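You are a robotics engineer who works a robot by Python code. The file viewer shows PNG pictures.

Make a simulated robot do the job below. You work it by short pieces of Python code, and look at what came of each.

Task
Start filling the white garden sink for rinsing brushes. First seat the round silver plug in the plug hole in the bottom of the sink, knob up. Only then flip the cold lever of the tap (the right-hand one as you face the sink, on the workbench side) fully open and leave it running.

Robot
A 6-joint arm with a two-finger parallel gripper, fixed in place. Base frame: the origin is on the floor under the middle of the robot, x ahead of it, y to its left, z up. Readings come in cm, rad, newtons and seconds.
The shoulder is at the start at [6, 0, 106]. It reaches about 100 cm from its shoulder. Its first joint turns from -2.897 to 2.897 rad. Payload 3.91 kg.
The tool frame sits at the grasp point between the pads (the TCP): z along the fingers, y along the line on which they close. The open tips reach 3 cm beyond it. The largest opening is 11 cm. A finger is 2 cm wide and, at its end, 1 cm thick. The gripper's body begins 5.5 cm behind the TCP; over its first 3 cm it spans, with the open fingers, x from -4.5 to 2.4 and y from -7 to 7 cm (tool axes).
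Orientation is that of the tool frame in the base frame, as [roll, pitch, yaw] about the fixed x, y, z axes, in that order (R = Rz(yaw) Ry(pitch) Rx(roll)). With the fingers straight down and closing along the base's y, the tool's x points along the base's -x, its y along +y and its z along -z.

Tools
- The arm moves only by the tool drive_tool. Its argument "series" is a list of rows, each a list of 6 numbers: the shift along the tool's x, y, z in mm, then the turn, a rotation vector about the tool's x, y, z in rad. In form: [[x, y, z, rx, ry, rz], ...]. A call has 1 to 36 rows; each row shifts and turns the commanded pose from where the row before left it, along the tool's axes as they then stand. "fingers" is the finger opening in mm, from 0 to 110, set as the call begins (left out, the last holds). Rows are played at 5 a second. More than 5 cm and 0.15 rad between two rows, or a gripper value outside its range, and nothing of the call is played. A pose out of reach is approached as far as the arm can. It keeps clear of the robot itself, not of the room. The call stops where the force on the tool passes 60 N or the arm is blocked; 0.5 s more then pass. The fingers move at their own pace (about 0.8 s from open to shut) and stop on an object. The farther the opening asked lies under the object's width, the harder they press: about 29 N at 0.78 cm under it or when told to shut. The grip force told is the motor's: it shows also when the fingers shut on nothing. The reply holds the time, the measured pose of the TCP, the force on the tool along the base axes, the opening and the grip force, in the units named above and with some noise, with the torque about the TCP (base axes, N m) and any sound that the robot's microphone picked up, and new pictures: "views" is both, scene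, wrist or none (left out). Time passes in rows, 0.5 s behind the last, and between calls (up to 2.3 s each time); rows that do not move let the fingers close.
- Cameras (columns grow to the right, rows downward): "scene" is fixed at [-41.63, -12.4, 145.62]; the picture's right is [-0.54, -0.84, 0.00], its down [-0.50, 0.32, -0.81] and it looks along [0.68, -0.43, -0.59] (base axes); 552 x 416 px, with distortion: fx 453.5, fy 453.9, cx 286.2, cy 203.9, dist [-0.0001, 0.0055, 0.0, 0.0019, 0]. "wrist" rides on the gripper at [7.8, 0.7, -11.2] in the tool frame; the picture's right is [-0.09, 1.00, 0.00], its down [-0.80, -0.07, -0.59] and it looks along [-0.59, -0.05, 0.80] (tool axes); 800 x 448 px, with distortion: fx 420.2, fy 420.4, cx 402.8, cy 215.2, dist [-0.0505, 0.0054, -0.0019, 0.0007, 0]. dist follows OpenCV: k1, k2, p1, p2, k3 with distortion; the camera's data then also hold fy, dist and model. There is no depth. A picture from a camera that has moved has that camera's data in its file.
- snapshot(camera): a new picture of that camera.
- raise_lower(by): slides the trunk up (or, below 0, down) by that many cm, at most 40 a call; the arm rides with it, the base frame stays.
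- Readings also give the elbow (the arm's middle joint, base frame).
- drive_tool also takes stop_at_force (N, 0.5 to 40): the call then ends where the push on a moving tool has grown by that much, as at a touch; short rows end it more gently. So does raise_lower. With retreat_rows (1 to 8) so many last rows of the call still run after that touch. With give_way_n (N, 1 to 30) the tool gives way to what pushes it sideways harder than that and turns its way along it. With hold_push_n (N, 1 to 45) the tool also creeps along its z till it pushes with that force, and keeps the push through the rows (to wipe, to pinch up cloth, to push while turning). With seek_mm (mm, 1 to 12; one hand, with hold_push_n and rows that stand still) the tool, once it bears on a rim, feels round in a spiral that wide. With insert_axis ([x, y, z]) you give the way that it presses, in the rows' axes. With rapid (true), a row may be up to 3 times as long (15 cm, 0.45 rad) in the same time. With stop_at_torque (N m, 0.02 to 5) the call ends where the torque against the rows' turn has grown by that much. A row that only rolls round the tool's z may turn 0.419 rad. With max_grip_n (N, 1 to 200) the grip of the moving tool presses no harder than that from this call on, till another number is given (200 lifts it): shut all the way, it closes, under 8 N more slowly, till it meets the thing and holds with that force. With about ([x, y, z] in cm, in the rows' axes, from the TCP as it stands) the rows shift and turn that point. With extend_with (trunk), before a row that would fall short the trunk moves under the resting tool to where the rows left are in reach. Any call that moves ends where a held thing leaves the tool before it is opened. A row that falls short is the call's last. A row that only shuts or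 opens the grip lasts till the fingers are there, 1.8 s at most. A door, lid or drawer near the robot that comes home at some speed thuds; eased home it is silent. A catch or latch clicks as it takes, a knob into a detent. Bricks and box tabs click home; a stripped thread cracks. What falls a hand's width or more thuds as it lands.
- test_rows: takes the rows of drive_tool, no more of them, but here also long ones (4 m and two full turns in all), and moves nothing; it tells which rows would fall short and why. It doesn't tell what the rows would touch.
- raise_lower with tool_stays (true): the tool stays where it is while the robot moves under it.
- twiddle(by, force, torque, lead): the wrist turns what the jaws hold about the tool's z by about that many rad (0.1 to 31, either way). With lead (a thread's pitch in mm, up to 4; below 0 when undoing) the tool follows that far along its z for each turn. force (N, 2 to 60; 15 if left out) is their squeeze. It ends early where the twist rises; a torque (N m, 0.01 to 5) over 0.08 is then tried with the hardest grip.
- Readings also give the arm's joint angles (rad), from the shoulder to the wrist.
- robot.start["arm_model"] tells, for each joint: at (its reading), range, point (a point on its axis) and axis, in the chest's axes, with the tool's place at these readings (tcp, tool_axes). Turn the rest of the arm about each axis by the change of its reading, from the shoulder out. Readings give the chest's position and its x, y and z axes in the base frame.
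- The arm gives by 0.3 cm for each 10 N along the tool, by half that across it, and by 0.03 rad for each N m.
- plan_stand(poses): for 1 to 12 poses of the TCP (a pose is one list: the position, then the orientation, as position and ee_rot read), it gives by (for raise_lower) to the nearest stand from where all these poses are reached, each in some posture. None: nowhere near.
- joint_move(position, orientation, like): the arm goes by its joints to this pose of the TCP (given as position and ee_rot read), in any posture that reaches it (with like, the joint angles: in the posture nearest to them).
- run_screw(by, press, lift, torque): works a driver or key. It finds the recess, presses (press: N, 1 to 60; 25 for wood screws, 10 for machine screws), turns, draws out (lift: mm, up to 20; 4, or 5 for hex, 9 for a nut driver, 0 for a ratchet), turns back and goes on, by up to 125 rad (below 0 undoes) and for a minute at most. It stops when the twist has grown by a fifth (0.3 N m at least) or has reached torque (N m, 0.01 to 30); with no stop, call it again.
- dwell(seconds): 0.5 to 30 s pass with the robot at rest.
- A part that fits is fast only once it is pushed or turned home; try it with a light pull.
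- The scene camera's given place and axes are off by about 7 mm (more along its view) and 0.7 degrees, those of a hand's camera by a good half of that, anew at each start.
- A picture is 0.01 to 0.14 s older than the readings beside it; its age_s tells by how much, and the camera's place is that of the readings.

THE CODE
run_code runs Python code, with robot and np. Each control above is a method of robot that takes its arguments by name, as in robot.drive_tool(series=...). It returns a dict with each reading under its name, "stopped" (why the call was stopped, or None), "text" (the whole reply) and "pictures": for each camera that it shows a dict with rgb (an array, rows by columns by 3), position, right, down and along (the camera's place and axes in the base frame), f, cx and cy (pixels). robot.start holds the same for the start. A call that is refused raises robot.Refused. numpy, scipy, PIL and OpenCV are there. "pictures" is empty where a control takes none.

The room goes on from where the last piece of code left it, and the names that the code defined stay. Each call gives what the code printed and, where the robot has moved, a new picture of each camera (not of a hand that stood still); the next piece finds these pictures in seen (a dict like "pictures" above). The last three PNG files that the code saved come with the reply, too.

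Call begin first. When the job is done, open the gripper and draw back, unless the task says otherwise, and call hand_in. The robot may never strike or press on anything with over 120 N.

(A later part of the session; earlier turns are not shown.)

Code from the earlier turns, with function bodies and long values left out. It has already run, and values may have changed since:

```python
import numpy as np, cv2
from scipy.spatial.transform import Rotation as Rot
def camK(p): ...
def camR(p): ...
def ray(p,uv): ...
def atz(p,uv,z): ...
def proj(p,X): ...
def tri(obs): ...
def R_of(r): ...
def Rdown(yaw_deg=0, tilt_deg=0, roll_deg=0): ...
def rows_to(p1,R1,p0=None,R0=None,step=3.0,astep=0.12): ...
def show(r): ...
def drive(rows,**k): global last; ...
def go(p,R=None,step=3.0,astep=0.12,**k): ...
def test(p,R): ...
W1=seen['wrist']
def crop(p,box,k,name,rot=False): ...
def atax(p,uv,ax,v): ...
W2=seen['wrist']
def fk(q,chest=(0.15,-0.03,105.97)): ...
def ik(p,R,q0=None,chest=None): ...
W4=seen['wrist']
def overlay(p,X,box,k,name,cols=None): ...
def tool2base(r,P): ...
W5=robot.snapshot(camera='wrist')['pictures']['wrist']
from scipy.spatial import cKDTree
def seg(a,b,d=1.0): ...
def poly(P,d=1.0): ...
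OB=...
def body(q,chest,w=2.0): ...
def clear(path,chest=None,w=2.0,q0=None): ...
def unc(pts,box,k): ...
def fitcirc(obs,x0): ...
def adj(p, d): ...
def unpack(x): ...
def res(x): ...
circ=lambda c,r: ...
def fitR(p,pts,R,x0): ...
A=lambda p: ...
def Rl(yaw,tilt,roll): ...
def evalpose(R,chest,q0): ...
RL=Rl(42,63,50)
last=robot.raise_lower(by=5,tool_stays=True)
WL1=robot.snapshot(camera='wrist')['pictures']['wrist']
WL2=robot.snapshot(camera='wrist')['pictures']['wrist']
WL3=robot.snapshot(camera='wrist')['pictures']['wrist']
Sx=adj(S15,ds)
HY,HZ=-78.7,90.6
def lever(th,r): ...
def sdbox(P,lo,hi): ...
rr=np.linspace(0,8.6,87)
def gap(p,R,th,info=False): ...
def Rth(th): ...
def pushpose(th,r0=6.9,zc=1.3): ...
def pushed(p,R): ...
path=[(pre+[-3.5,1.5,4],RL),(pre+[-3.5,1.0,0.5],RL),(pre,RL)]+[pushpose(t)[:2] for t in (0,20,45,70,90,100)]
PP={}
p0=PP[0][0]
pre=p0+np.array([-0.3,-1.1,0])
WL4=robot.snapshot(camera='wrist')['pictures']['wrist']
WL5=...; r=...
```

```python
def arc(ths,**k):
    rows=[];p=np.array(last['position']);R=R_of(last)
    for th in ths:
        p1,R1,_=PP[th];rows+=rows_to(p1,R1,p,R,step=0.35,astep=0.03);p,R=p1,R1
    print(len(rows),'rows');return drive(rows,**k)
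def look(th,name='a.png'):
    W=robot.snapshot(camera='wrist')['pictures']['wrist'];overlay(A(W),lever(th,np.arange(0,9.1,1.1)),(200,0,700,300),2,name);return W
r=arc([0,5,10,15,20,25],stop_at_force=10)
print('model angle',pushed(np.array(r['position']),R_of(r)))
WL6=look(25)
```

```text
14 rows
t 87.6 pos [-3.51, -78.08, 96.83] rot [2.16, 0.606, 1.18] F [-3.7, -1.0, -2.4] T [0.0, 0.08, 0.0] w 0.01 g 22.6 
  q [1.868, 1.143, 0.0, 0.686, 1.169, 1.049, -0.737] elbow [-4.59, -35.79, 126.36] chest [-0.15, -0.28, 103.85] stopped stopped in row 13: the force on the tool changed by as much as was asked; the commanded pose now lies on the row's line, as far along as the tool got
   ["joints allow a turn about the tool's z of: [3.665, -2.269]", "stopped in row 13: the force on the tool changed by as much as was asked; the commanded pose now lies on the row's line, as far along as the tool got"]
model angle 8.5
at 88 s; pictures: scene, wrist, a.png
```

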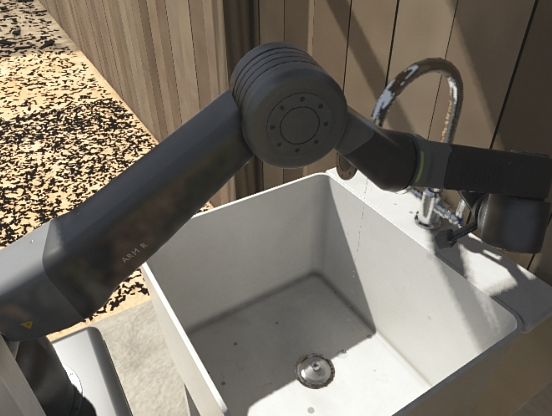

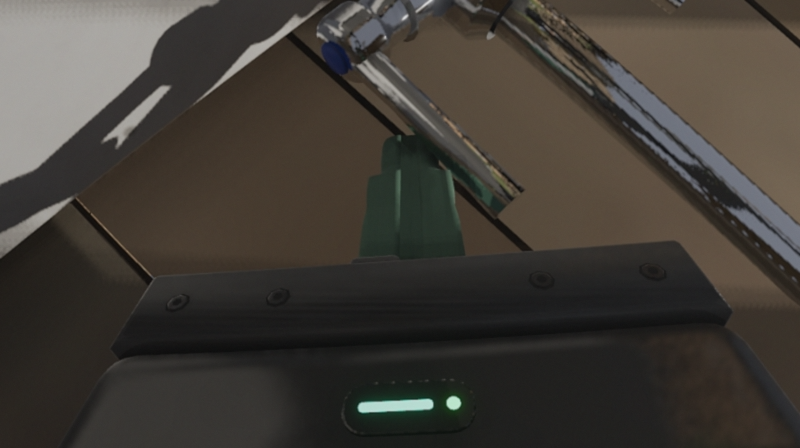

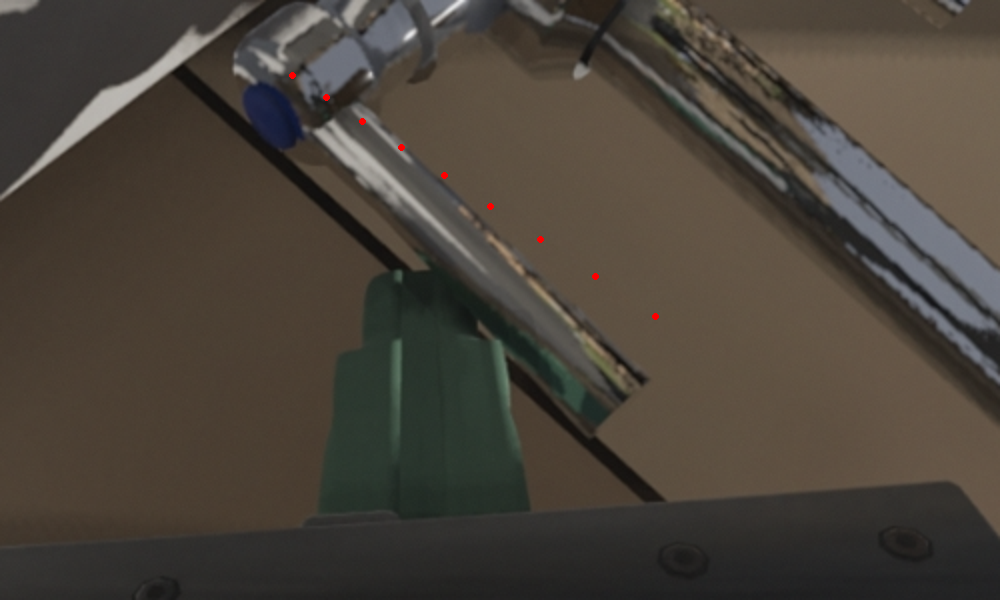

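```python
def fitang(W,uv):
    e=[(np.linalg.norm(proj(A(W),lever(t,8.85))[0]-uv),t) for t in np.arange(-20,120,0.5)];return min(e)
print(fitang(WL5,(250+838/3,580/3)),fitang(WL6,(510.5,203.5)))
crop(seen['scene'],(310,140,430,330),6,'a.png')
last=robot.dwell(seconds=0.6);show(last)
```

```text
(np.float64(0.60726619729981), np.float64(1.5)) (np.float64(1.143572135425997), np.float64(7.5))
t 90.7 pos [-3.48, -78.25, 96.88] rot [2.15, 0.609, 1.193] F [-3.0, -1.7, -0.2] T [-0.02, 0.05, -0.01] w 0.01 g 22.6 
  q [1.869, 1.152, 0.0, 0.668, 1.171, 1.072, -0.738] elbow [-4.9, -35.76, 125.89] chest [-0.14, -0.29, 103.85] stopped None
   ['mean force: [-2.91, -0.51, -1.29]']
at 91 s; pictures: scene, wrist, a.png
```

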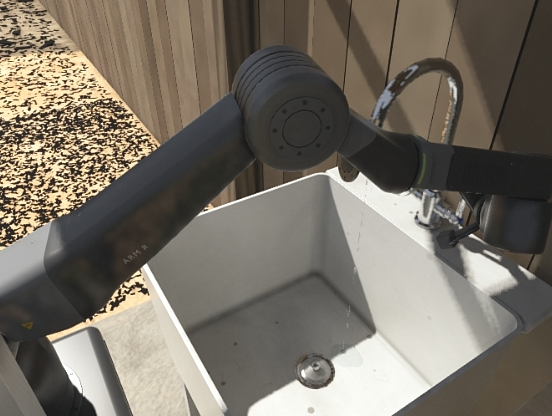

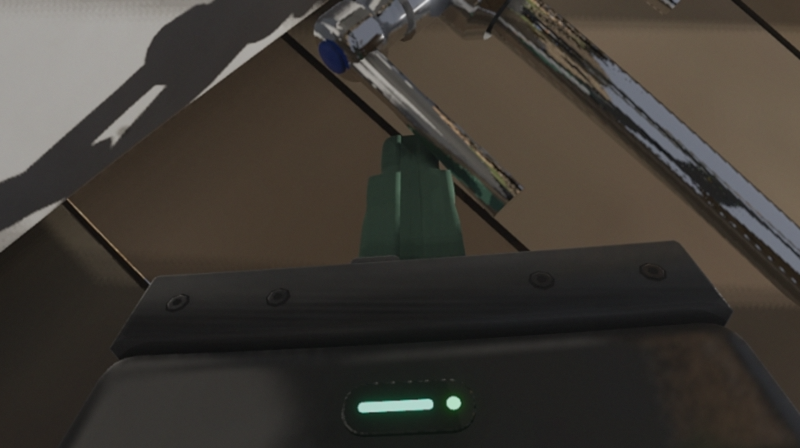

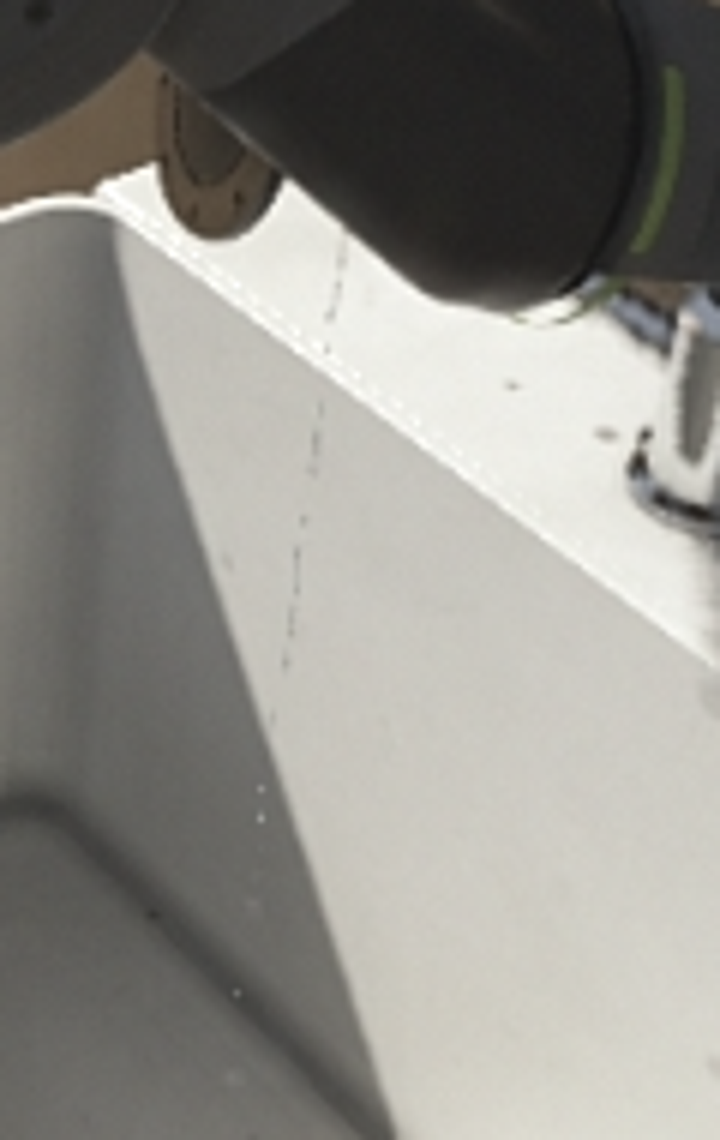

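```python
r=arc([20,25,30,35,40,45],stop_at_force=18)
print('model angle',pushed(np.array(r['position']),R_of(r)))
WL7=look(45)
```

```text
12 rows
t 95.4 pos [-2.93, -76.51, 96.84] rot [2.174, 0.616, 1.275] F [-1.2, -1.2, 1.0] T [0.04, -0.04, 0.02] w 0.01 g 22.9 
  q [1.874, 1.138, 0.0, 0.691, 1.155, 1.126, -0.785] elbow [-5.09, -35.27, 126.42] chest [-0.11, -0.24, 103.86] stopped stopped in row 9: the force on the tool changed by as much as was asked; the commanded pose now lies on the row's line, as far along as the tool got
   ["joints allow a turn about the tool's z of: [3.665, -2.094]", "stopped in row 9: the force on the tool changed by as much as was asked; the commanded pose now lies on the row's line, as far along as the tool got"]
model angle 31.5
at 95 s; pictures: scene, wrist, a.png
```

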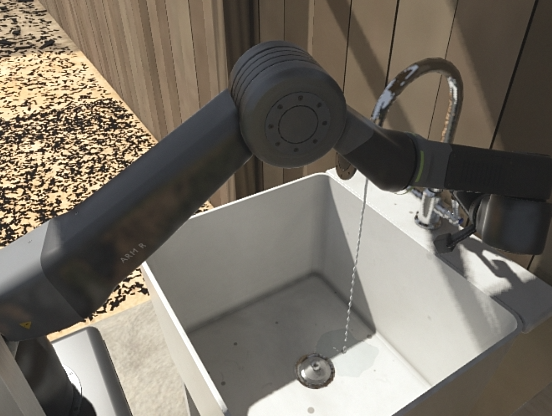

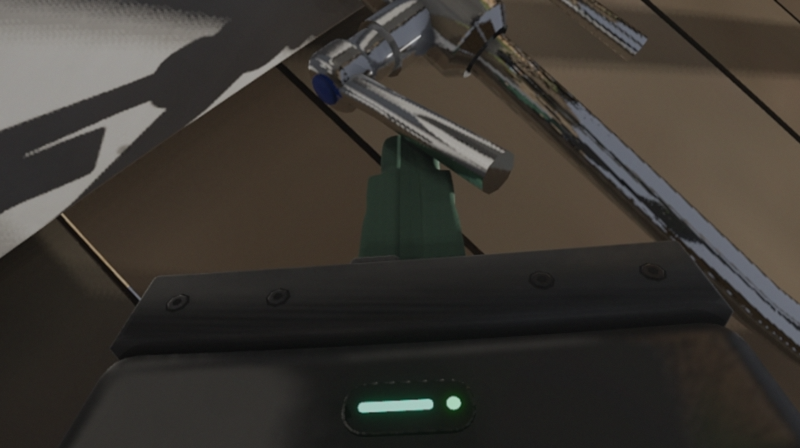

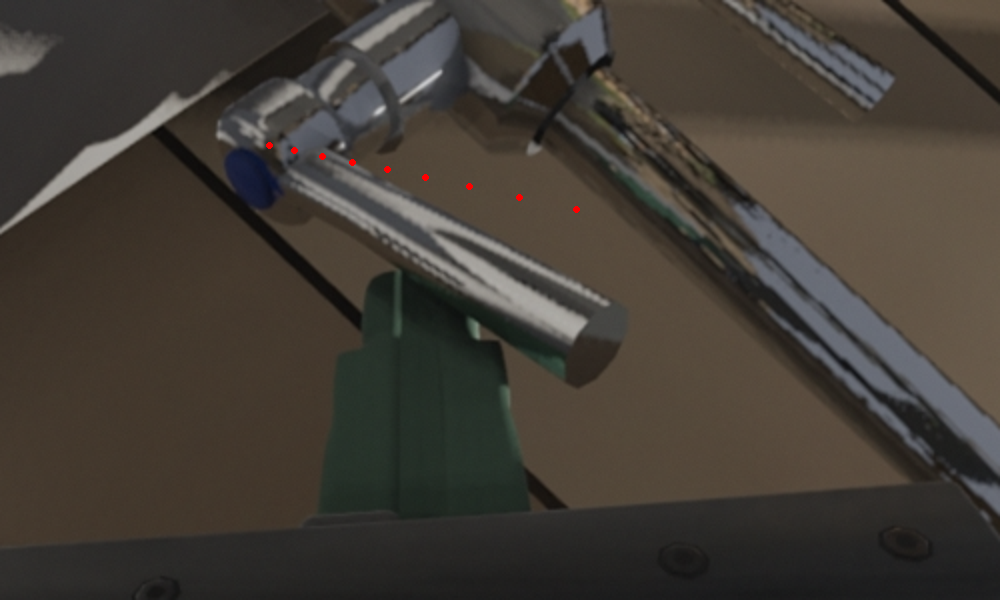

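```python
print(fitang(WL7,(497.5,172)))
def contact(p,R,th):
    g,r_,P=gap(p,R,th,True);eps=1e-3
    m=np.array([(gap(p+np.eye(3)[i]*0.02,R,th)-gap(p-np.eye(3)[i]*0.02,R,th)) for i in range(3)]);m/=np.linalg.norm(m)
    return g,r_,P,m,lever(th,r_)[0]+0.62*m
def rollpath(p,R,th0,th1):
    out={};p=p.copy()
    for th in np.arange(th0,th1+0.1,1.0):
        for _ in range(3):
            g,r_,P,m,c=contact(p,R,th);p=p-g*m
        out[int(round(th))]=(p.copy(),r_,P,m)
        v=c-np.array([c[0],HY,HZ]);p=p+Rot.from_rotvec([-np.radians(1),0,0]).as_matrix()@v-v
    return out
RM=Rl(55,63,50)
for x0_ in (-2.6,-2.0,-1.5):
  for dr in (0,0.8):
    t=np.radians(28);p=np.array([x0_,-77.3,97.1])+dr*np.array([0,np.sin(t),np.cos(t)])
    o_=rollpath(p,RM,28,100);print('x0',x0_,dr)
    for th in (28,45,60,75,90,100): print('   ',th,o_[th][0].round(2),round(o_[th][1],1),o_[th][2].round(1),o_[th][3].round(2))
```

```text
(np.float64(1.616371988937645), np.float64(30.0))
x0 -2.6 0
    28 [ -2.53 -77.13  97.02] 7.4 [ 1.7  1.5 -0.1] [-0.34 -0.85  0.41]
    45 [ -2.54 -75.48  96.05] 3.8 [ 1.5 -0.9  2.8] [-0.13 -0.73  0.67]
    60 [ -2.54 -74.76  95.37] 3.7 [ 1.4 -1.1  3. ] [-0.15 -0.49  0.86]
    75 [ -2.54 -74.24  94.55] 3.7 [ 1.4 -1.2  3.1] [-0.15 -0.31  0.94]
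    90 [ -2.54 -73.96  93.63] 3.6 [ 1.2 -1.3  3.3] [-0.16  0.01  0.99]
    100 [ -2.54 -73.91  92.99] 3.6 [ 1.1 -1.3  3.3] [-0.16  0.14  0.98]
x0 -2.6 0.8
    28 [ -2.54 -76.79  97.74] 8.3 [ 1.7  1.5 -0.3] [-0.34 -0.85  0.41]
    45 [ -2.55 -74.92  96.62] 4.6 [ 1.5 -1.   2.7] [-0.06 -0.71  0.7 ]
    60 [ -2.55 -74.08  95.78] 4.5 [ 1.4 -1.1  2.9] [-0.03 -0.5   0.87]
    75 [ -2.55 -73.48  94.76] 4.5 [ 1.4 -1.2  3. ] [-0.03 -0.27  0.96]
    90 [ -2.55 -73.17  93.64] 4.4 [ 1.2 -1.3  3.2] [-0.04 -0.    1.  ]
    100 [ -2.55 -73.13  92.87] 4.4 [ 1.1 -1.4  3.2] [-0.04  0.13  0.99]
x0 -2.0 0
    28 [ -2.   -77.31  97.1 ] 7.9 [ 1.7  1.5 -0.9] [-0.34 -0.85  0.41]
    45 [ -2.01 -75.54  96.04] 4.2 [ 1.5 -1.   2.1] [-0.05 -0.7   0.71]
    60 [ -2.01 -74.76  95.3 ] 3.9 [ 1.4 -1.3  2.4] [ 0.2  -0.47  0.86]
    75 [ -2.01 -74.24  94.45] 3.6 [ 1.1 -1.5  2.7] [ 0.44 -0.16  0.88]
    90 [ -2.01 -73.98  93.54] 3.5 [ 1.  -1.6  2.9] [0.47 0.1  0.88]
    100 [ -2.01 -73.94  92.91] 3.5 [ 0.9 -1.6  2.9] [0.47 0.22 0.86]
x0 -2.0 0.8
    28 [ -2.01 -76.95  97.82] 8.6 [ 1.7  1.4 -0.9] [-0.22 -0.81  0.55]
    45 [ -2.01 -74.98  96.61] 5.1 [ 1.5 -1.   1.9] [-0.05 -0.7   0.71]
    60 [ -2.01 -74.06  95.68] 4.8 [ 1.4 -1.3  2.3] [ 0.21 -0.46  0.86]
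    75 [ -2.01 -73.45  94.61] 4.5 [ 1.1 -1.5  2.6] [ 0.44 -0.17  0.88]
    90 [ -2.01 -73.15  93.47] 4.4 [ 1.  -1.6  2.7] [0.55 0.05 0.83]
    100 [ -2.01 -73.13  92.7 ] 4.3 [ 0.8 -1.6  2.8] [0.6  0.24 0.76]
x0 -1.5 0
    28 [ -1.57 -77.45  97.17] 8.4 [ 1.7  1.6 -1.6] [-0.35 -0.85  0.39]
    45 [ -1.57 -75.62  96.07] 5.9 [ 1.7 -0.2  0.4] [-0.31 -0.71  0.63]
    60 [ -1.57 -74.75  95.2 ] 4.3 [ 1.4 -1.3  1.8] [ 0.21 -0.46  0.86]
    75 [ -1.57 -74.19  94.25] 4.0 [ 1.1 -1.5  2.1] [ 0.44 -0.17  0.88]
    90 [ -1.57 -73.92  93.24] 3.9 [ 1.  -1.6  2.2] [0.55 0.05 0.83]
    100 [ -1.57 -73.89  92.56] 3.8 [ 0.8 -1.6  2.3] [0.62 0.22 0.75]
x0 -1.5 0.8
    28 [ -1.53 -77.03  97.88] 8.6 [ 1.7  1.1 -1.3] [-0.2  -0.79  0.57]
    45 [ -1.53 -75.08  96.69] 6.5 [ 1.7 -0.4  0.5] [-0.33 -0.68  0.65]
    60 [ -1.53 -74.02  95.59] 5.3 [ 1.4 -1.3  1.5] [ 0.2  -0.47  0.86]
    75 [ -1.53 -73.36  94.4 ] 5.0 [ 1.1 -1.5  1.8] [ 0.44 -0.16  0.88]
    90 [ -1.53 -73.05  93.13] 4.9 [ 1.  -1.6  2. ] [0.56 0.07 0.83]
    100 [ -1.53 -73.04  92.28] 4.8 [ 0.8 -1.6  2.1] [0.62 0.21 0.76]
at 95 s; pictures: none, as the robot has not moved
```

```python
for x0_ in (-2.5,-2.2):
  for dr in (1.6,2.3):
    t=np.radians(30);p=np.array([x0_,-77.3,97.3])+dr*np.array([0,np.sin(t),np.cos(t)])
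    o_=rollpath(p,RM,30,100);print('x0',x0_,dr)
    for th in (30,35,40,45,60,75,90,100): print('   ',th,o_[th][0].round(2),round(o_[th][1],1),o_[th][2].round(1),o_[th][3].round(2))
```

```text
x0 -2.5 1.6
    30 [ -2.39 -76.08  98.38] 8.6 [ 1.7  1.  -0. ] [-0.2  -0.79  0.57]
    35 [ -2.39 -75.42  98.02] 8.6 [1.7 0.9 0. ] [-0.2  -0.79  0.57]
    40 [ -2.39 -74.8   97.62] 8.2 [1.7 0.6 0.4] [-0.25 -0.75  0.61]
    45 [ -2.4  -74.32  97.25] 5.8 [ 1.5 -0.9  2.3] [-0.08 -0.72  0.69]
    60 [ -2.4  -73.3   96.19] 5.4 [ 1.4 -1.3  2.7] [ 0.22 -0.45  0.86]
    75 [ -2.4  -72.62  94.95] 5.3 [ 1.2 -1.4  2.9] [ 0.29 -0.21  0.93]
    90 [ -2.4  -72.28  93.6 ] 5.2 [ 1.  -1.5  3. ] [0.28 0.04 0.96]
    100 [ -2.4  -72.26  92.68] 5.2 [ 0.9 -1.5  3.1] [0.28 0.22 0.93]
x0 -2.5 2.3
    30 [ -2.33 -75.7   98.92] 8.6 [1.7 0.4 0.4] [-0.28 -0.74  0.62]
    35 [ -2.33 -75.04  98.55] 8.6 [1.7 0.4 0.4] [-0.31 -0.71  0.63]
    40 [ -2.33 -74.41  98.13] 8.6 [1.7 0.3 0.5] [-0.34 -0.68  0.65]
    45 [ -2.33 -73.87  97.71] 6.6 [ 1.5 -1.   2.1] [-0.08 -0.72  0.69]
    60 [ -2.33 -72.72  96.48] 6.2 [ 1.4 -1.3  2.5] [ 0.22 -0.46  0.86]
    75 [ -2.33 -71.96  95.06] 6.0 [ 1.2 -1.5  2.7] [ 0.42 -0.19  0.89]
    90 [ -2.33 -71.62  93.54] 5.9 [ 1.  -1.6  2.9] [0.47 0.05 0.88]
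    100 [ -2.33 -71.61  92.5 ] 5.9 [ 0.9 -1.6  2.9] [0.47 0.19 0.86]
x0 -2.2 1.6
    30 [ -2.11 -76.13  98.42] 8.6 [ 1.7  0.8 -0.2] [-0.2  -0.79  0.57]
    35 [ -2.11 -75.46  98.06] 8.6 [ 1.7  0.7 -0.2] [-0.2  -0.79  0.57]
    40 [ -2.11 -74.86  97.66] 8.0 [1.7 0.3 0.3] [-0.23 -0.77  0.59]
    45 [ -2.11 -74.34  97.25] 6.1 [ 1.5 -0.9  1.8] [-0.07 -0.72  0.69]
    60 [ -2.11 -73.27  96.13] 5.7 [ 1.4 -1.3  2.3] [ 0.23 -0.45  0.86]
    75 [ -2.11 -72.57  94.84] 5.5 [ 1.2 -1.5  2.5] [ 0.41 -0.19  0.89]
    90 [ -2.11 -72.24  93.45] 5.3 [ 0.9 -1.6  2.7] [0.57 0.08 0.82]
    100 [ -2.11 -72.24  92.52] 5.2 [ 0.8 -1.6  2.8] [0.63 0.24 0.74]
x0 -2.2 2.3
    30 [ -2.09 -75.72  98.98] 8.6 [1.7 0.2 0.2] [-0.2  -0.79  0.57]
    35 [ -2.09 -75.06  98.62] 8.6 [1.7 0.2 0.3] [-0.2  -0.79  0.57]
    40 [ -2.09 -74.43  98.21] 8.5 [1.7 0.1 0.4] [-0.25 -0.76  0.6 ]
    45 [ -2.09 -73.85  97.75] 6.9 [ 1.5 -1.   1.7] [-0.15 -0.71  0.68]
    60 [ -2.09 -72.66  96.46] 6.5 [ 1.4 -1.3  2.1] [ 0.21 -0.46  0.86]
    75 [ -2.09 -71.87  94.97] 6.3 [ 1.2 -1.5  2.3] [ 0.42 -0.19  0.89]
    90 [ -2.09 -71.52  93.37] 6.1 [ 0.9 -1.6  2.5] [0.57 0.09 0.82]
    100 [ -2.09 -71.53  92.3 ] 6.0 [ 0.8 -1.6  2.6] [0.62 0.22 0.75]
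at 95 s; pictures: none, as the robot has not moved
```

```python
t=np.radians(30);RP=rollpath(np.array([-2.2,-77.3,97.3])+2.3*np.array([0,np.sin(t),np.cos(t)]),RM,30,105)
m=np.array([-0.3,-0.83,0.47]);pa=np.array(last['position'])+0.9*m;pb=RP[30][0]+0.8*m
print([round(gap(pa+(pb-pa)*k,RM,30),2) for k in (0,.25,.5,.75,1)])
r=go(pa,step=0.5)
r=go(pb,RM,step=0.6,stop_at_force=6)
def arc2(ths,RP,**k):
    rows=[];p=np.array(last['position']);R=R_of(last)
    for th in ths:
        p1=RP[th][0];rows+=rows_to(p1,RM,p,R,step=0.3,astep=0.03);p,R=p1,RM
    print(len(rows),'rows');return drive(rows,**k)
if not r['stopped']:
    r=arc2(range(30,61,2),RP,stop_at_force=18)
th=pushed(np.array(r['position']),R_of(r));print('model angle',th)
WL8=look(th)
```

```text
[np.float64(0.69), np.float64(0.65), np.float64(0.63), np.float64(0.71), np.float64(0.79)]
t 96.9 pos [-3.25, -77.34, 97.3] rot [2.173, 0.615, 1.276] F [-0.6, 0.0, 0.1] T [-0.01, -0.01, -0.03] w 0.01 g 22.6 
  q [1.873, 1.148, 0.0, 0.656, 1.145, 1.136, -0.757] elbow [-4.95, -35.45, 126.09] chest [-0.11, -0.27, 103.85] stopped None
   ["joints allow a turn about the tool's z of: [3.665, -2.269]"]
t 98.4 pos [-2.32, -76.24, 99.5] rot [2.16, 0.614, 1.322] F [0.5, -0.2, 1.0] T [-0.02, 0.04, 0.01] w 0.01 g 22.8 
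  q [1.871, 1.119, 0.0, 0.66, 1.141, 1.196, -0.756] elbow [-4.81, -34.67, 127.01] chest [-0.11, -0.26, 103.85] stopped None
   ["joints allow a turn about the tool's z of: [3.665, -2.269]"]
22 rows
t 103.2 pos [-2.16, -72.91, 96.53] rot [2.154, 0.613, 1.316] F [-0.4, -6.0, 3.7] T [-0.15, -0.04, -0.06] w 0.01 g 22.5 
  q [1.888, 1.087, 0.0, 0.819, 1.192, 1.159, -0.885] elbow [-4.9, -34.28, 128.52] chest [-0.12, -0.29, 103.85] stopped None
   ["joints allow a turn about the tool's z of: [3.84, -2.094]"]
model angle 58.0
at 103 s; pictures: scene, wrist, a.png
```

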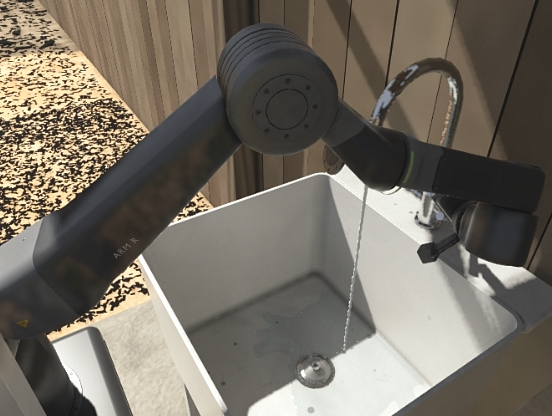

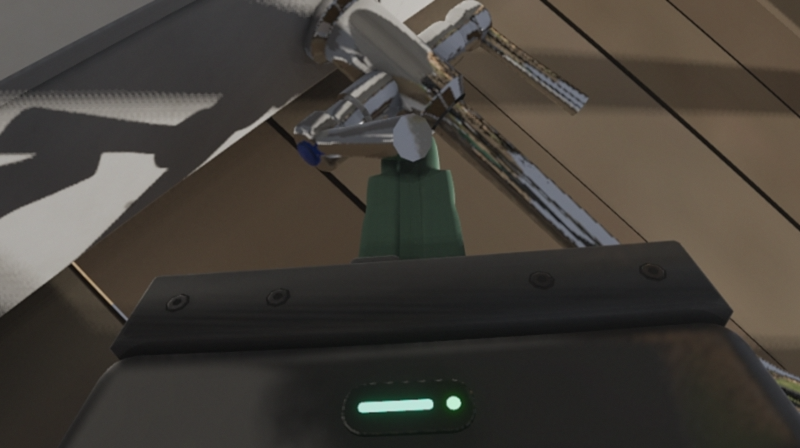

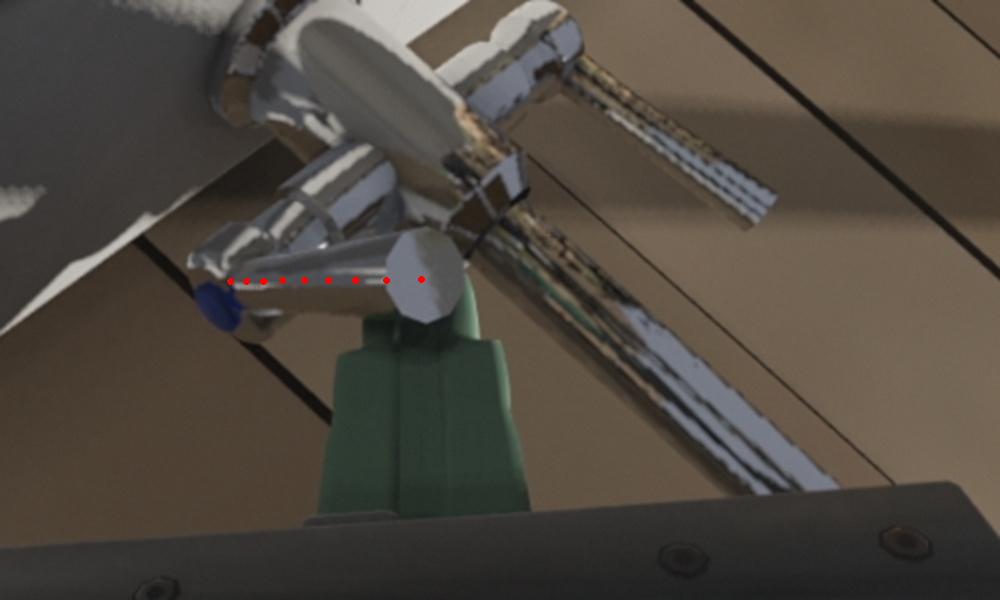

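```python
r=arc2(range(62,101,2),RP,stop_at_force=12)
th=pushed(np.array(r['position']),R_of(r));print('model angle',th)
WL9=look(th)
```

```text
21 rows
t 107.2 pos [-2.01, -71.63, 94.06] rot [2.151, 0.615, 1.322] F [2.3, -2.4, 4.2] T [-0.07, -0.07, 0.01] w 0.01 g 22.7 
  q [1.897, 1.105, 0.0, 0.866, 1.22, 1.154, -0.96] elbow [-5.59, -34.3, 127.56] chest [-0.08, -0.23, 103.84] stopped stopped in row 17: the force on the tool changed by as much as was asked; the commanded pose now lies on the row's line, as far along as the tool got
   ["joints allow a turn about the tool's z of: [3.84, -1.92]", "stopped in row 17: the force on the tool changed by as much as was asked; the commanded pose now lies on the row's line, as far along as the tool got"]
model angle 82.5
at 107 s; pictures: scene, wrist, a.png
```

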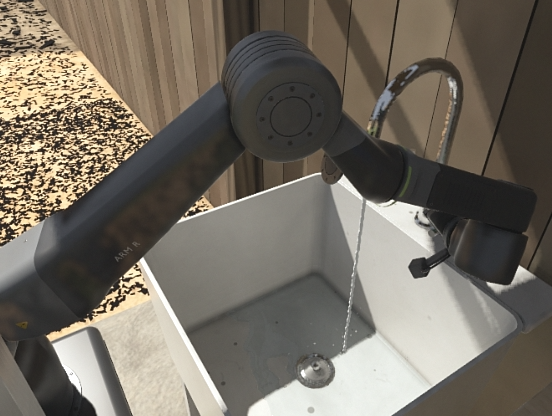

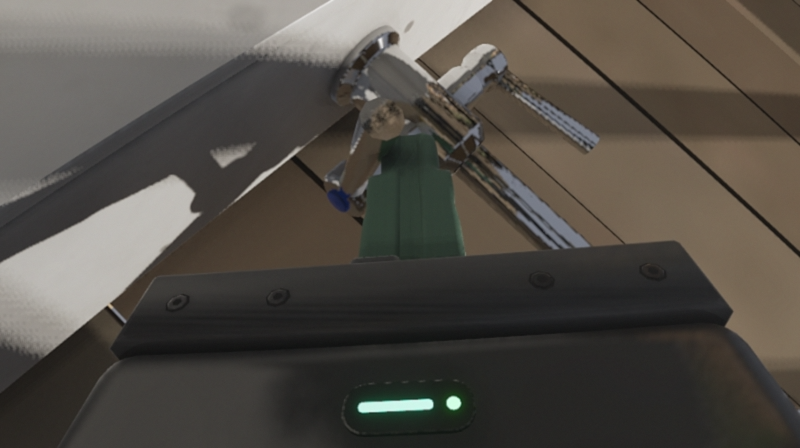

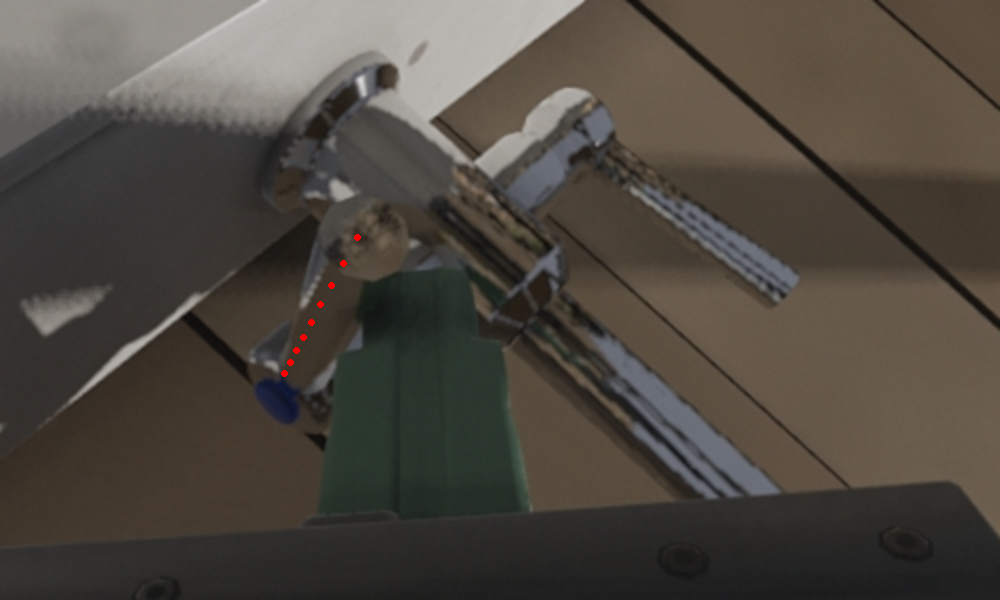

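```python
print(fitang(WL9,(383,118.5)))
t=np.radians(82);n=np.array([0,np.cos(t),-np.sin(t)]);u=np.array([0,np.sin(t),np.cos(t)])
p=np.array(last['position'])
r=go(p-0.8*n,RM,step=0.4)
r=go(p-0.8*n+0.7*u+[-0.2,0,0],RM,step=0.4)
WLa=look(81,'b.png')
nT=RM.T@n
r=drive([list(nT*1.5)+[0,0,0]]*16,stop_at_force=18)
th=pushed(np.array(r['position']),R_of(r));print('model angle',th)
WLb=look(81)
```

```text
(np.float64(2.7846418617641513), np.float64(81.5))
t 108.0 pos [-2.1, -71.66, 94.74] rot [2.168, 0.598, 1.328] F [-0.2, -0.7, 0.1] T [0.02, -0.01, 0.01] w 0.01 g 23.0 
  q [1.894, 1.089, 0.0, 0.864, 1.194, 1.155, -0.925] elbow [-5.18, -34.26, 128.31] chest [-0.11, -0.25, 103.85] stopped None
   ["joints allow a turn about the tool's z of: [3.84, -2.094]"]
t 108.9 pos [-2.11, -71.06, 94.89] rot [2.16, 0.608, 1.336] F [-0.4, 0.8, -0.2] T [-0.04, -0.01, -0.02] w 0.01 g 22.8 
  q [1.901, 1.082, 0.0, 0.88, 1.204, 1.166, -0.949] elbow [-5.66, -33.83, 128.21] chest [-0.11, -0.25, 103.85] stopped None
   ["joints allow a turn about the tool's z of: [3.84, -1.92]"]
t 111.9 pos [-2.23, -70.84, 94.17] rot [2.156, 0.617, 1.332] F [0.2, -0.8, 3.9] T [-0.04, -0.06, 0.01] w 0.01 g 22.7 
  q [1.902, 1.091, 0.0, 0.888, 1.218, 1.159, -0.976] elbow [-5.42, -33.77, 128.24] chest [-0.11, -0.21, 103.83] stopped stopped in row 13: the force on the tool changed by as much as was asked; the commanded pose now lies on the row's line, as far along as the tool got
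   ["joints allow a turn about the tool's z of: [3.84, -1.92]", "stopped in row 13: the force on the tool changed by as much as was asked; the commanded pose now lies on the row's line, as far along as the tool got"]
model angle 83.0
at 112 s; pictures: scene, wrist, b.png, a.png
```

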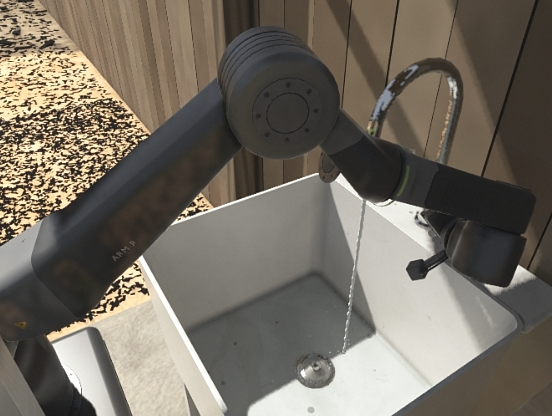

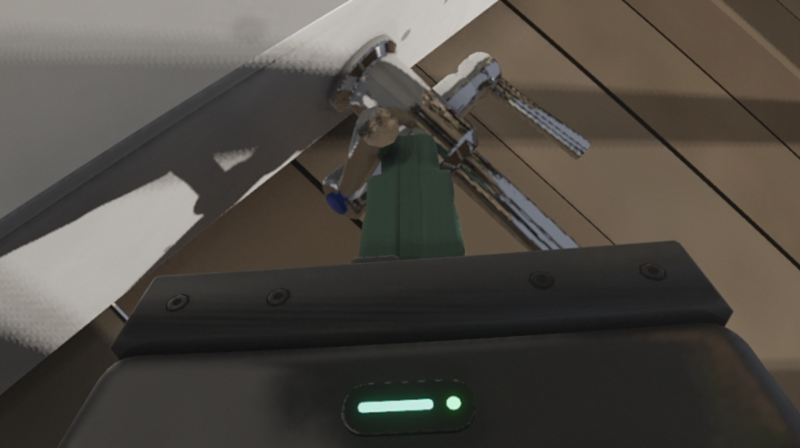

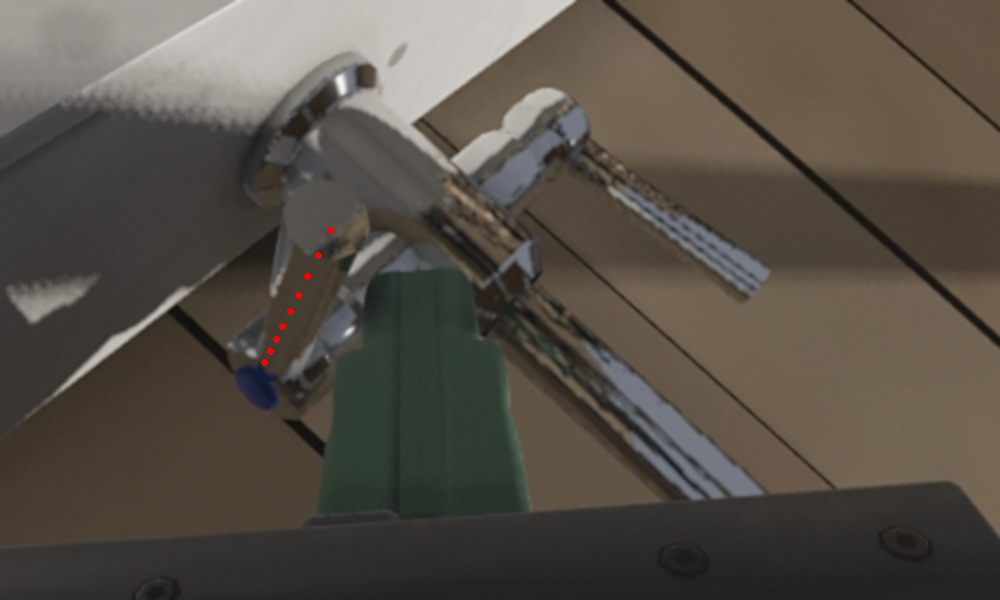

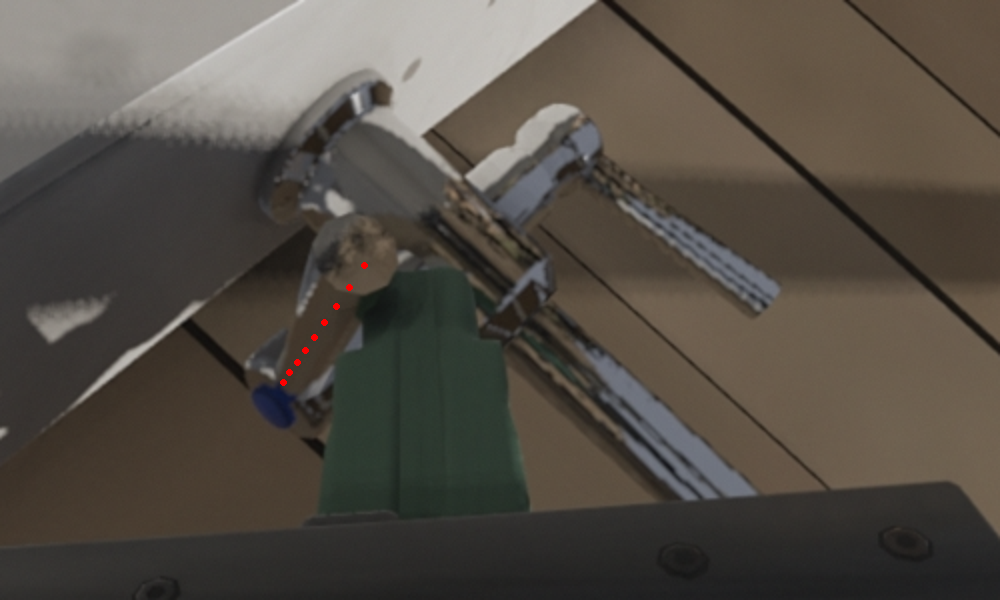

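```python
for i in range(3):
    r=drive([list(nT*1.5)+[0,0,0]]+[[0]*6]*3)
    if np.linalg.norm(r['contact_force'])>14: break
WLc=look(81)
```

```text
t 112.8 pos [-2.24, -70.84, 94.14] rot [2.156, 0.618, 1.331] F [1.0, 0.7, 7.6] T [-0.01, -0.16, -0.03] w 0.01 g 22.7 
  q [1.902, 1.091, 0.0, 0.888, 1.218, 1.159, -0.977] elbow [-5.42, -33.77, 128.24] chest [-0.12, -0.19, 103.8] stopped None
   ['mean force: [-0.22, 0.03, 6.91]', "joints allow a turn about the tool's z of: [3.84, -1.92]"]
t 113.7 pos [-2.15, -70.76, 94.25] rot [2.154, 0.62, 1.33] F [-1.6, -0.4, 10.1] T [-0.05, -0.11, 0.01] w 0.01 g 22.8 
  q [1.902, 1.093, 0.0, 0.888, 1.22, 1.157, -0.981] elbow [-5.84, -33.79, 127.75] chest [-0.13, -0.16, 103.8] stopped None
   ['mean force: [-1.13, 0.35, 10.74]', "joints allow a turn about the tool's z of: [3.84, -1.92]"]
t 114.6 pos [-2.15, -70.77, 94.24] rot [2.153, 0.614, 1.328] F [-0.8, 0.6, 12.1] T [-0.08, -0.09, -0.04] w 0.01 g 22.3 
  q [1.902, 1.094, 0.0, 0.887, 1.218, 1.161, -0.972] elbow [-5.72, -34.1, 128.1] chest [-0.13, -0.15, 103.8] stopped None
   ['mean force: [-0.95, 0.39, 12.15]', "joints allow a turn about the tool's z of: [3.84, -1.92]"]
at 115 s; pictures: scene, wrist, a.png
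```

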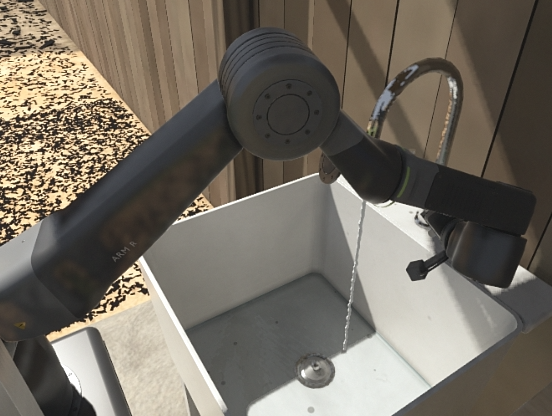

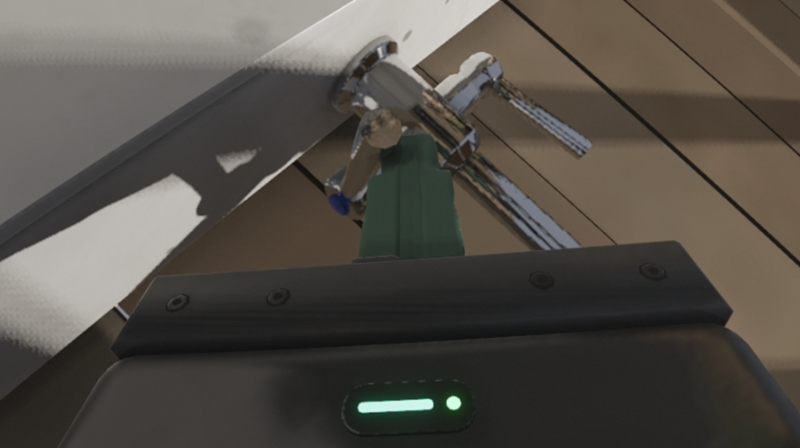

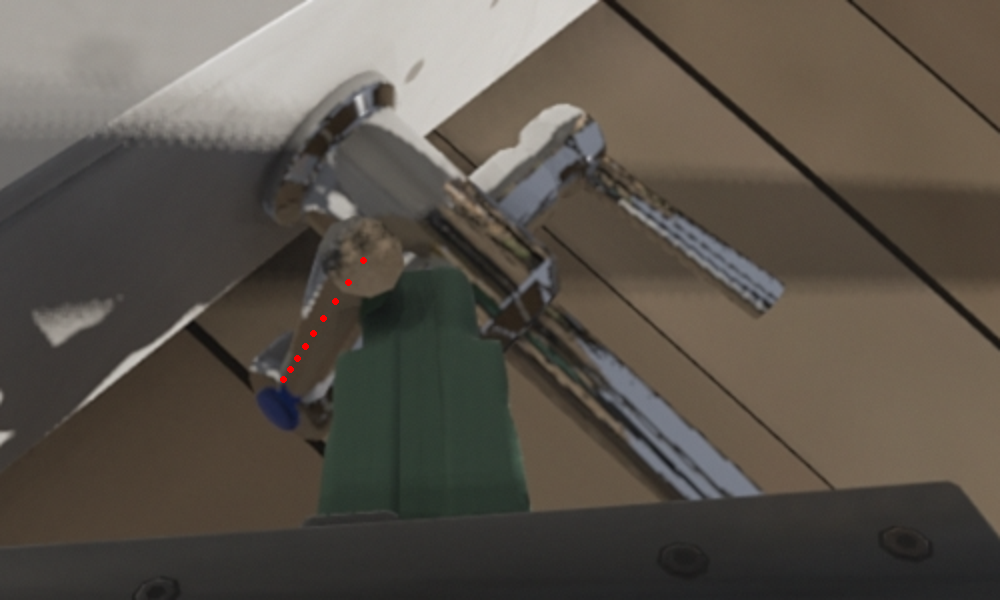

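```python
OB['stream']=(cKDTree(seg((6.2,-59.6,105),(6.2,-59.6,55))),0.5)
p=np.array(last['position'])
path=[(p+[-0.5,0,4],RM),([-6,-64,103],RL),([-4,-48,105],Rl(35,30,20)),([-2,-40,108],Rdown(10,20))]
clear(path,w=0)
r=go(p+[-0.5,0,4],RM,step=0.8)
r=go([-6,-64,103],RL,step=1.5,astep=0.06)
WLd=look(81,'a.png')
r=go([-4,-48,105],Rl(35,30,20),step=2,astep=0.08)
r=go([-2,-40,108],Rdown(10,20),step=2,astep=0.08,fingers=110)
```

```text
[ -2.6 -70.8  98.2] {'spout': (7.0, 'hand'), 'basin': (6.3, 'hand'), 'ledge': (6.9, 'hand'), 'hot': (14.2, 'fing'), 'stream': (7.3, 'hand'), 'wall': (12.0, 'hand')} q [ 1.9   1.03 -0.    0.88  1.19  1.18 -0.9 ] min q5 1.16 ikerr 0.000
[ -6 -64 103] {'spout': (6.8, 'hand'), 'basin': (10.5, 'hand'), 'ledge': (11.0, 'hand'), 'hot': (15.6, 'fing'), 'stream': (7.5, 'hand'), 'wall': (13.1, 'hand')} q [ 1.98  0.8   0.    1.19  1.26  1.02 -0.93] min q5 1.02 ikerr 0.000
[ -4 -48 105] {'spout': (7.6, 'hand'), 'basin': (16.2, 'hand'), 'ledge': (18.3, 'fing'), 'hot': (22.8, 'fing'), 'stream': (8.3, 'fing'), 'wall': (21.8, 'fing')} q [ 1.82  0.42  0.    1.58  0.52  0.85 -0.8 ] min q5 0.85 ikerr 0.000
[ -2 -40 108] {'spout': (12.2, 'hand'), 'basin': (23.0, 'upper'), 'ledge': (30.0, 'fing'), 'hot': (34.3, 'fing'), 'stream': (13.3, 'fing'), 'wall': (35.2, 'hand')} q [ 1.65  0.18  0.    1.8   0.12  0.82 -0.32] min q5 0.81 ikerr 0.000
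t 116.2 pos [-2.65, -70.74, 97.69] rot [2.16, 0.609, 1.324] F [-0.1, 0.4, -1.2] T [0.03, 0.01, -0.02] w 0.01 g 22.9 
  q [1.906, 1.038, 0.0, 0.887, 1.19, 1.176, -0.908] elbow [-5.23, -32.8, 130.11] chest [-0.13, -0.23, 103.8] stopped None
   ["joints allow a turn about the tool's z of: [3.84, -2.094]"]
t 118.0 pos [-5.97, -63.88, 102.99] rot [2.16, 0.602, 1.101] F [-0.6, -0.3, -0.2] T [-0.01, -0.01, -0.02] w 0.01 g 23.1 
  q [1.981, 0.801, 0.0, 1.189, 1.251, 1.025, -0.92] elbow [-4.99, -25.09, 137.29] chest [-0.12, -0.2, 103.8] stopped None
   ["joints allow a turn about the tool's z of: [3.84, -2.094]"]
t 120.4 pos [-3.94, -48.2, 104.88] rot [2.951, 0.491, 1.786] F [-0.3, 0.3, 0.1] T [-0.01, 0.02, 0.01] w 0.01 g 23.0 
  q [1.817, 0.417, 0.0, 1.58, 0.524, 0.85, -0.801] elbow [2.79, -12.48, 145.19] chest [-0.02, -0.13, 103.84] stopped None
   ["joints allow a turn about the tool's z of: [3.665, -2.094]"]
t 121.9 pos [-2.06, -39.93, 108.1] rot [3.141, 0.349, 1.748] F [0.2, 1.2, 0.7] T [-0.02, -0.03, -0.03] w 11.0 g 0.1 
  q [1.653, 0.182, 0.0, 1.799, 0.122, 0.826, -0.326] elbow [5.9, -3.03, 147.13] chest [0.0, -0.1, 103.84] stopped None
   ["joints allow a turn about the tool's z of: [3.316, -2.618]"]
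at 122 s; pictures: scene, wrist, a.png
```

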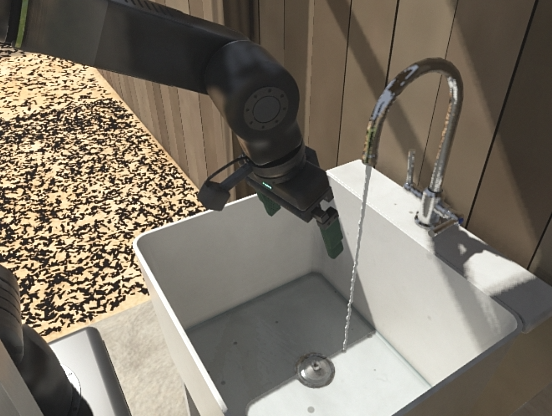

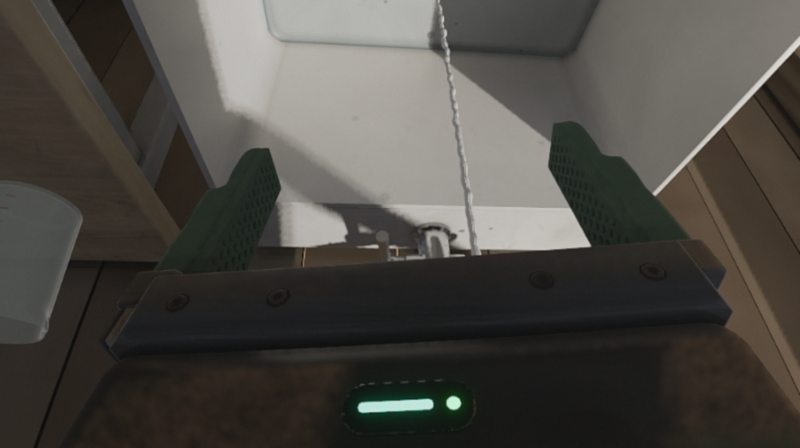

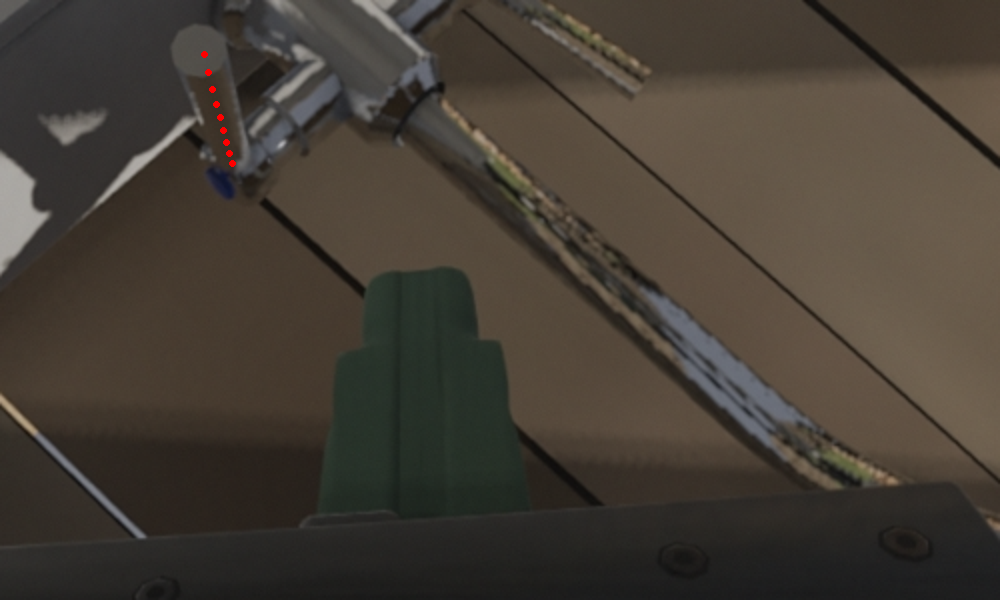

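```python
path=[([12,-38,114],Rdown(0,5)),([24,-33,115],Rdown(0,0))]
clear(path,w=11)
r=go(*path[0],step=2)
r=go(*path[1],step=2)
last=robot.dwell(seconds=3);show(last)
Wf=robot.snapshot(camera='wrist')['pictures']['wrist'];Sf=robot.snapshot(camera='scene')['pictures']['scene']
crop(Sf,(170,130,530,416),4,'a.png')
u,v=proj(Wf,[6.2,-51.2,55])[0].astype(int);crop(Wf,(u-60,max(v-60,0),u+60,v+60),7,'b.png')
```

```text
[ 12 -38 114] {'spout': (16.8, 'hand'), 'basin': (23.1, 'upper'), 'ledge': (37.5, 'fing'), 'hot': (39.7, 'fing'), 'stream': (18.7, 'fing'), 'wall': (42.6, 'hand')} q [ 1.23  0.16 -0.    1.63 -0.03  1.27  0.35] min q5 0.87 ikerr 0.000
[ 24 -33 115] {'spout': (18.2, 'hand'), 'basin': (23.1, 'upper'), 'ledge': (43.6, 'fing'), 'hot': (42.2, 'hand'), 'stream': (21.6, 'fing'), 'wall': (43.5, 'fore')} q [ 0.9   0.18  0.    1.58 -0.    1.39  0.68] min q5 1.28 ikerr 0.000
t 124.7 pos [11.95, -38.0, 113.83] rot [-3.141, 0.089, 1.571] F [0.6, 0.7, -0.1] T [0.02, -0.01, 0.0] w 11.0 g 0.0 
  q [1.225, 0.164, 0.0, 1.635, -0.033, 1.26, 0.356] elbow [6.8, -1.96, 147.11] chest [-0.02, -0.09, 103.83] stopped None
   ["joints allow a turn about the tool's z of: [2.618, -3.316]"]
t 126.7 pos [24.03, -33.04, 115.01] rot [-3.142, 0.003, 1.568] F [-0.4, 0.6, 0.5] T [-0.02, -0.02, 0.0] w 11.0 g 0.1 
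  q [0.895, 0.175, 0.0, 1.58, -0.002, 1.384, 0.677] elbow [7.76, -2.15, 146.93] chest [-0.0, -0.07, 103.83] stopped None
   ["joints allow a turn about the tool's z of: [2.269, -3.665]"]
t 129.7 pos [24.02, -33.04, 115.0] rot [3.14, 0.003, 1.568] F [0.1, -0.7, -0.3] T [0.02, 0.03, -0.01] w 11.0 g 0.0 
  q [0.897, 0.175, 0.0, 1.58, 0.0, 1.384, 0.677] elbow [7.76, -2.15, 146.93] chest [0.01, -0.07, 103.83] stopped None
   ['mean force: [0.08, -0.06, -0.11]']
at 130 s; pictures: scene, wrist, a.png, b.png
```

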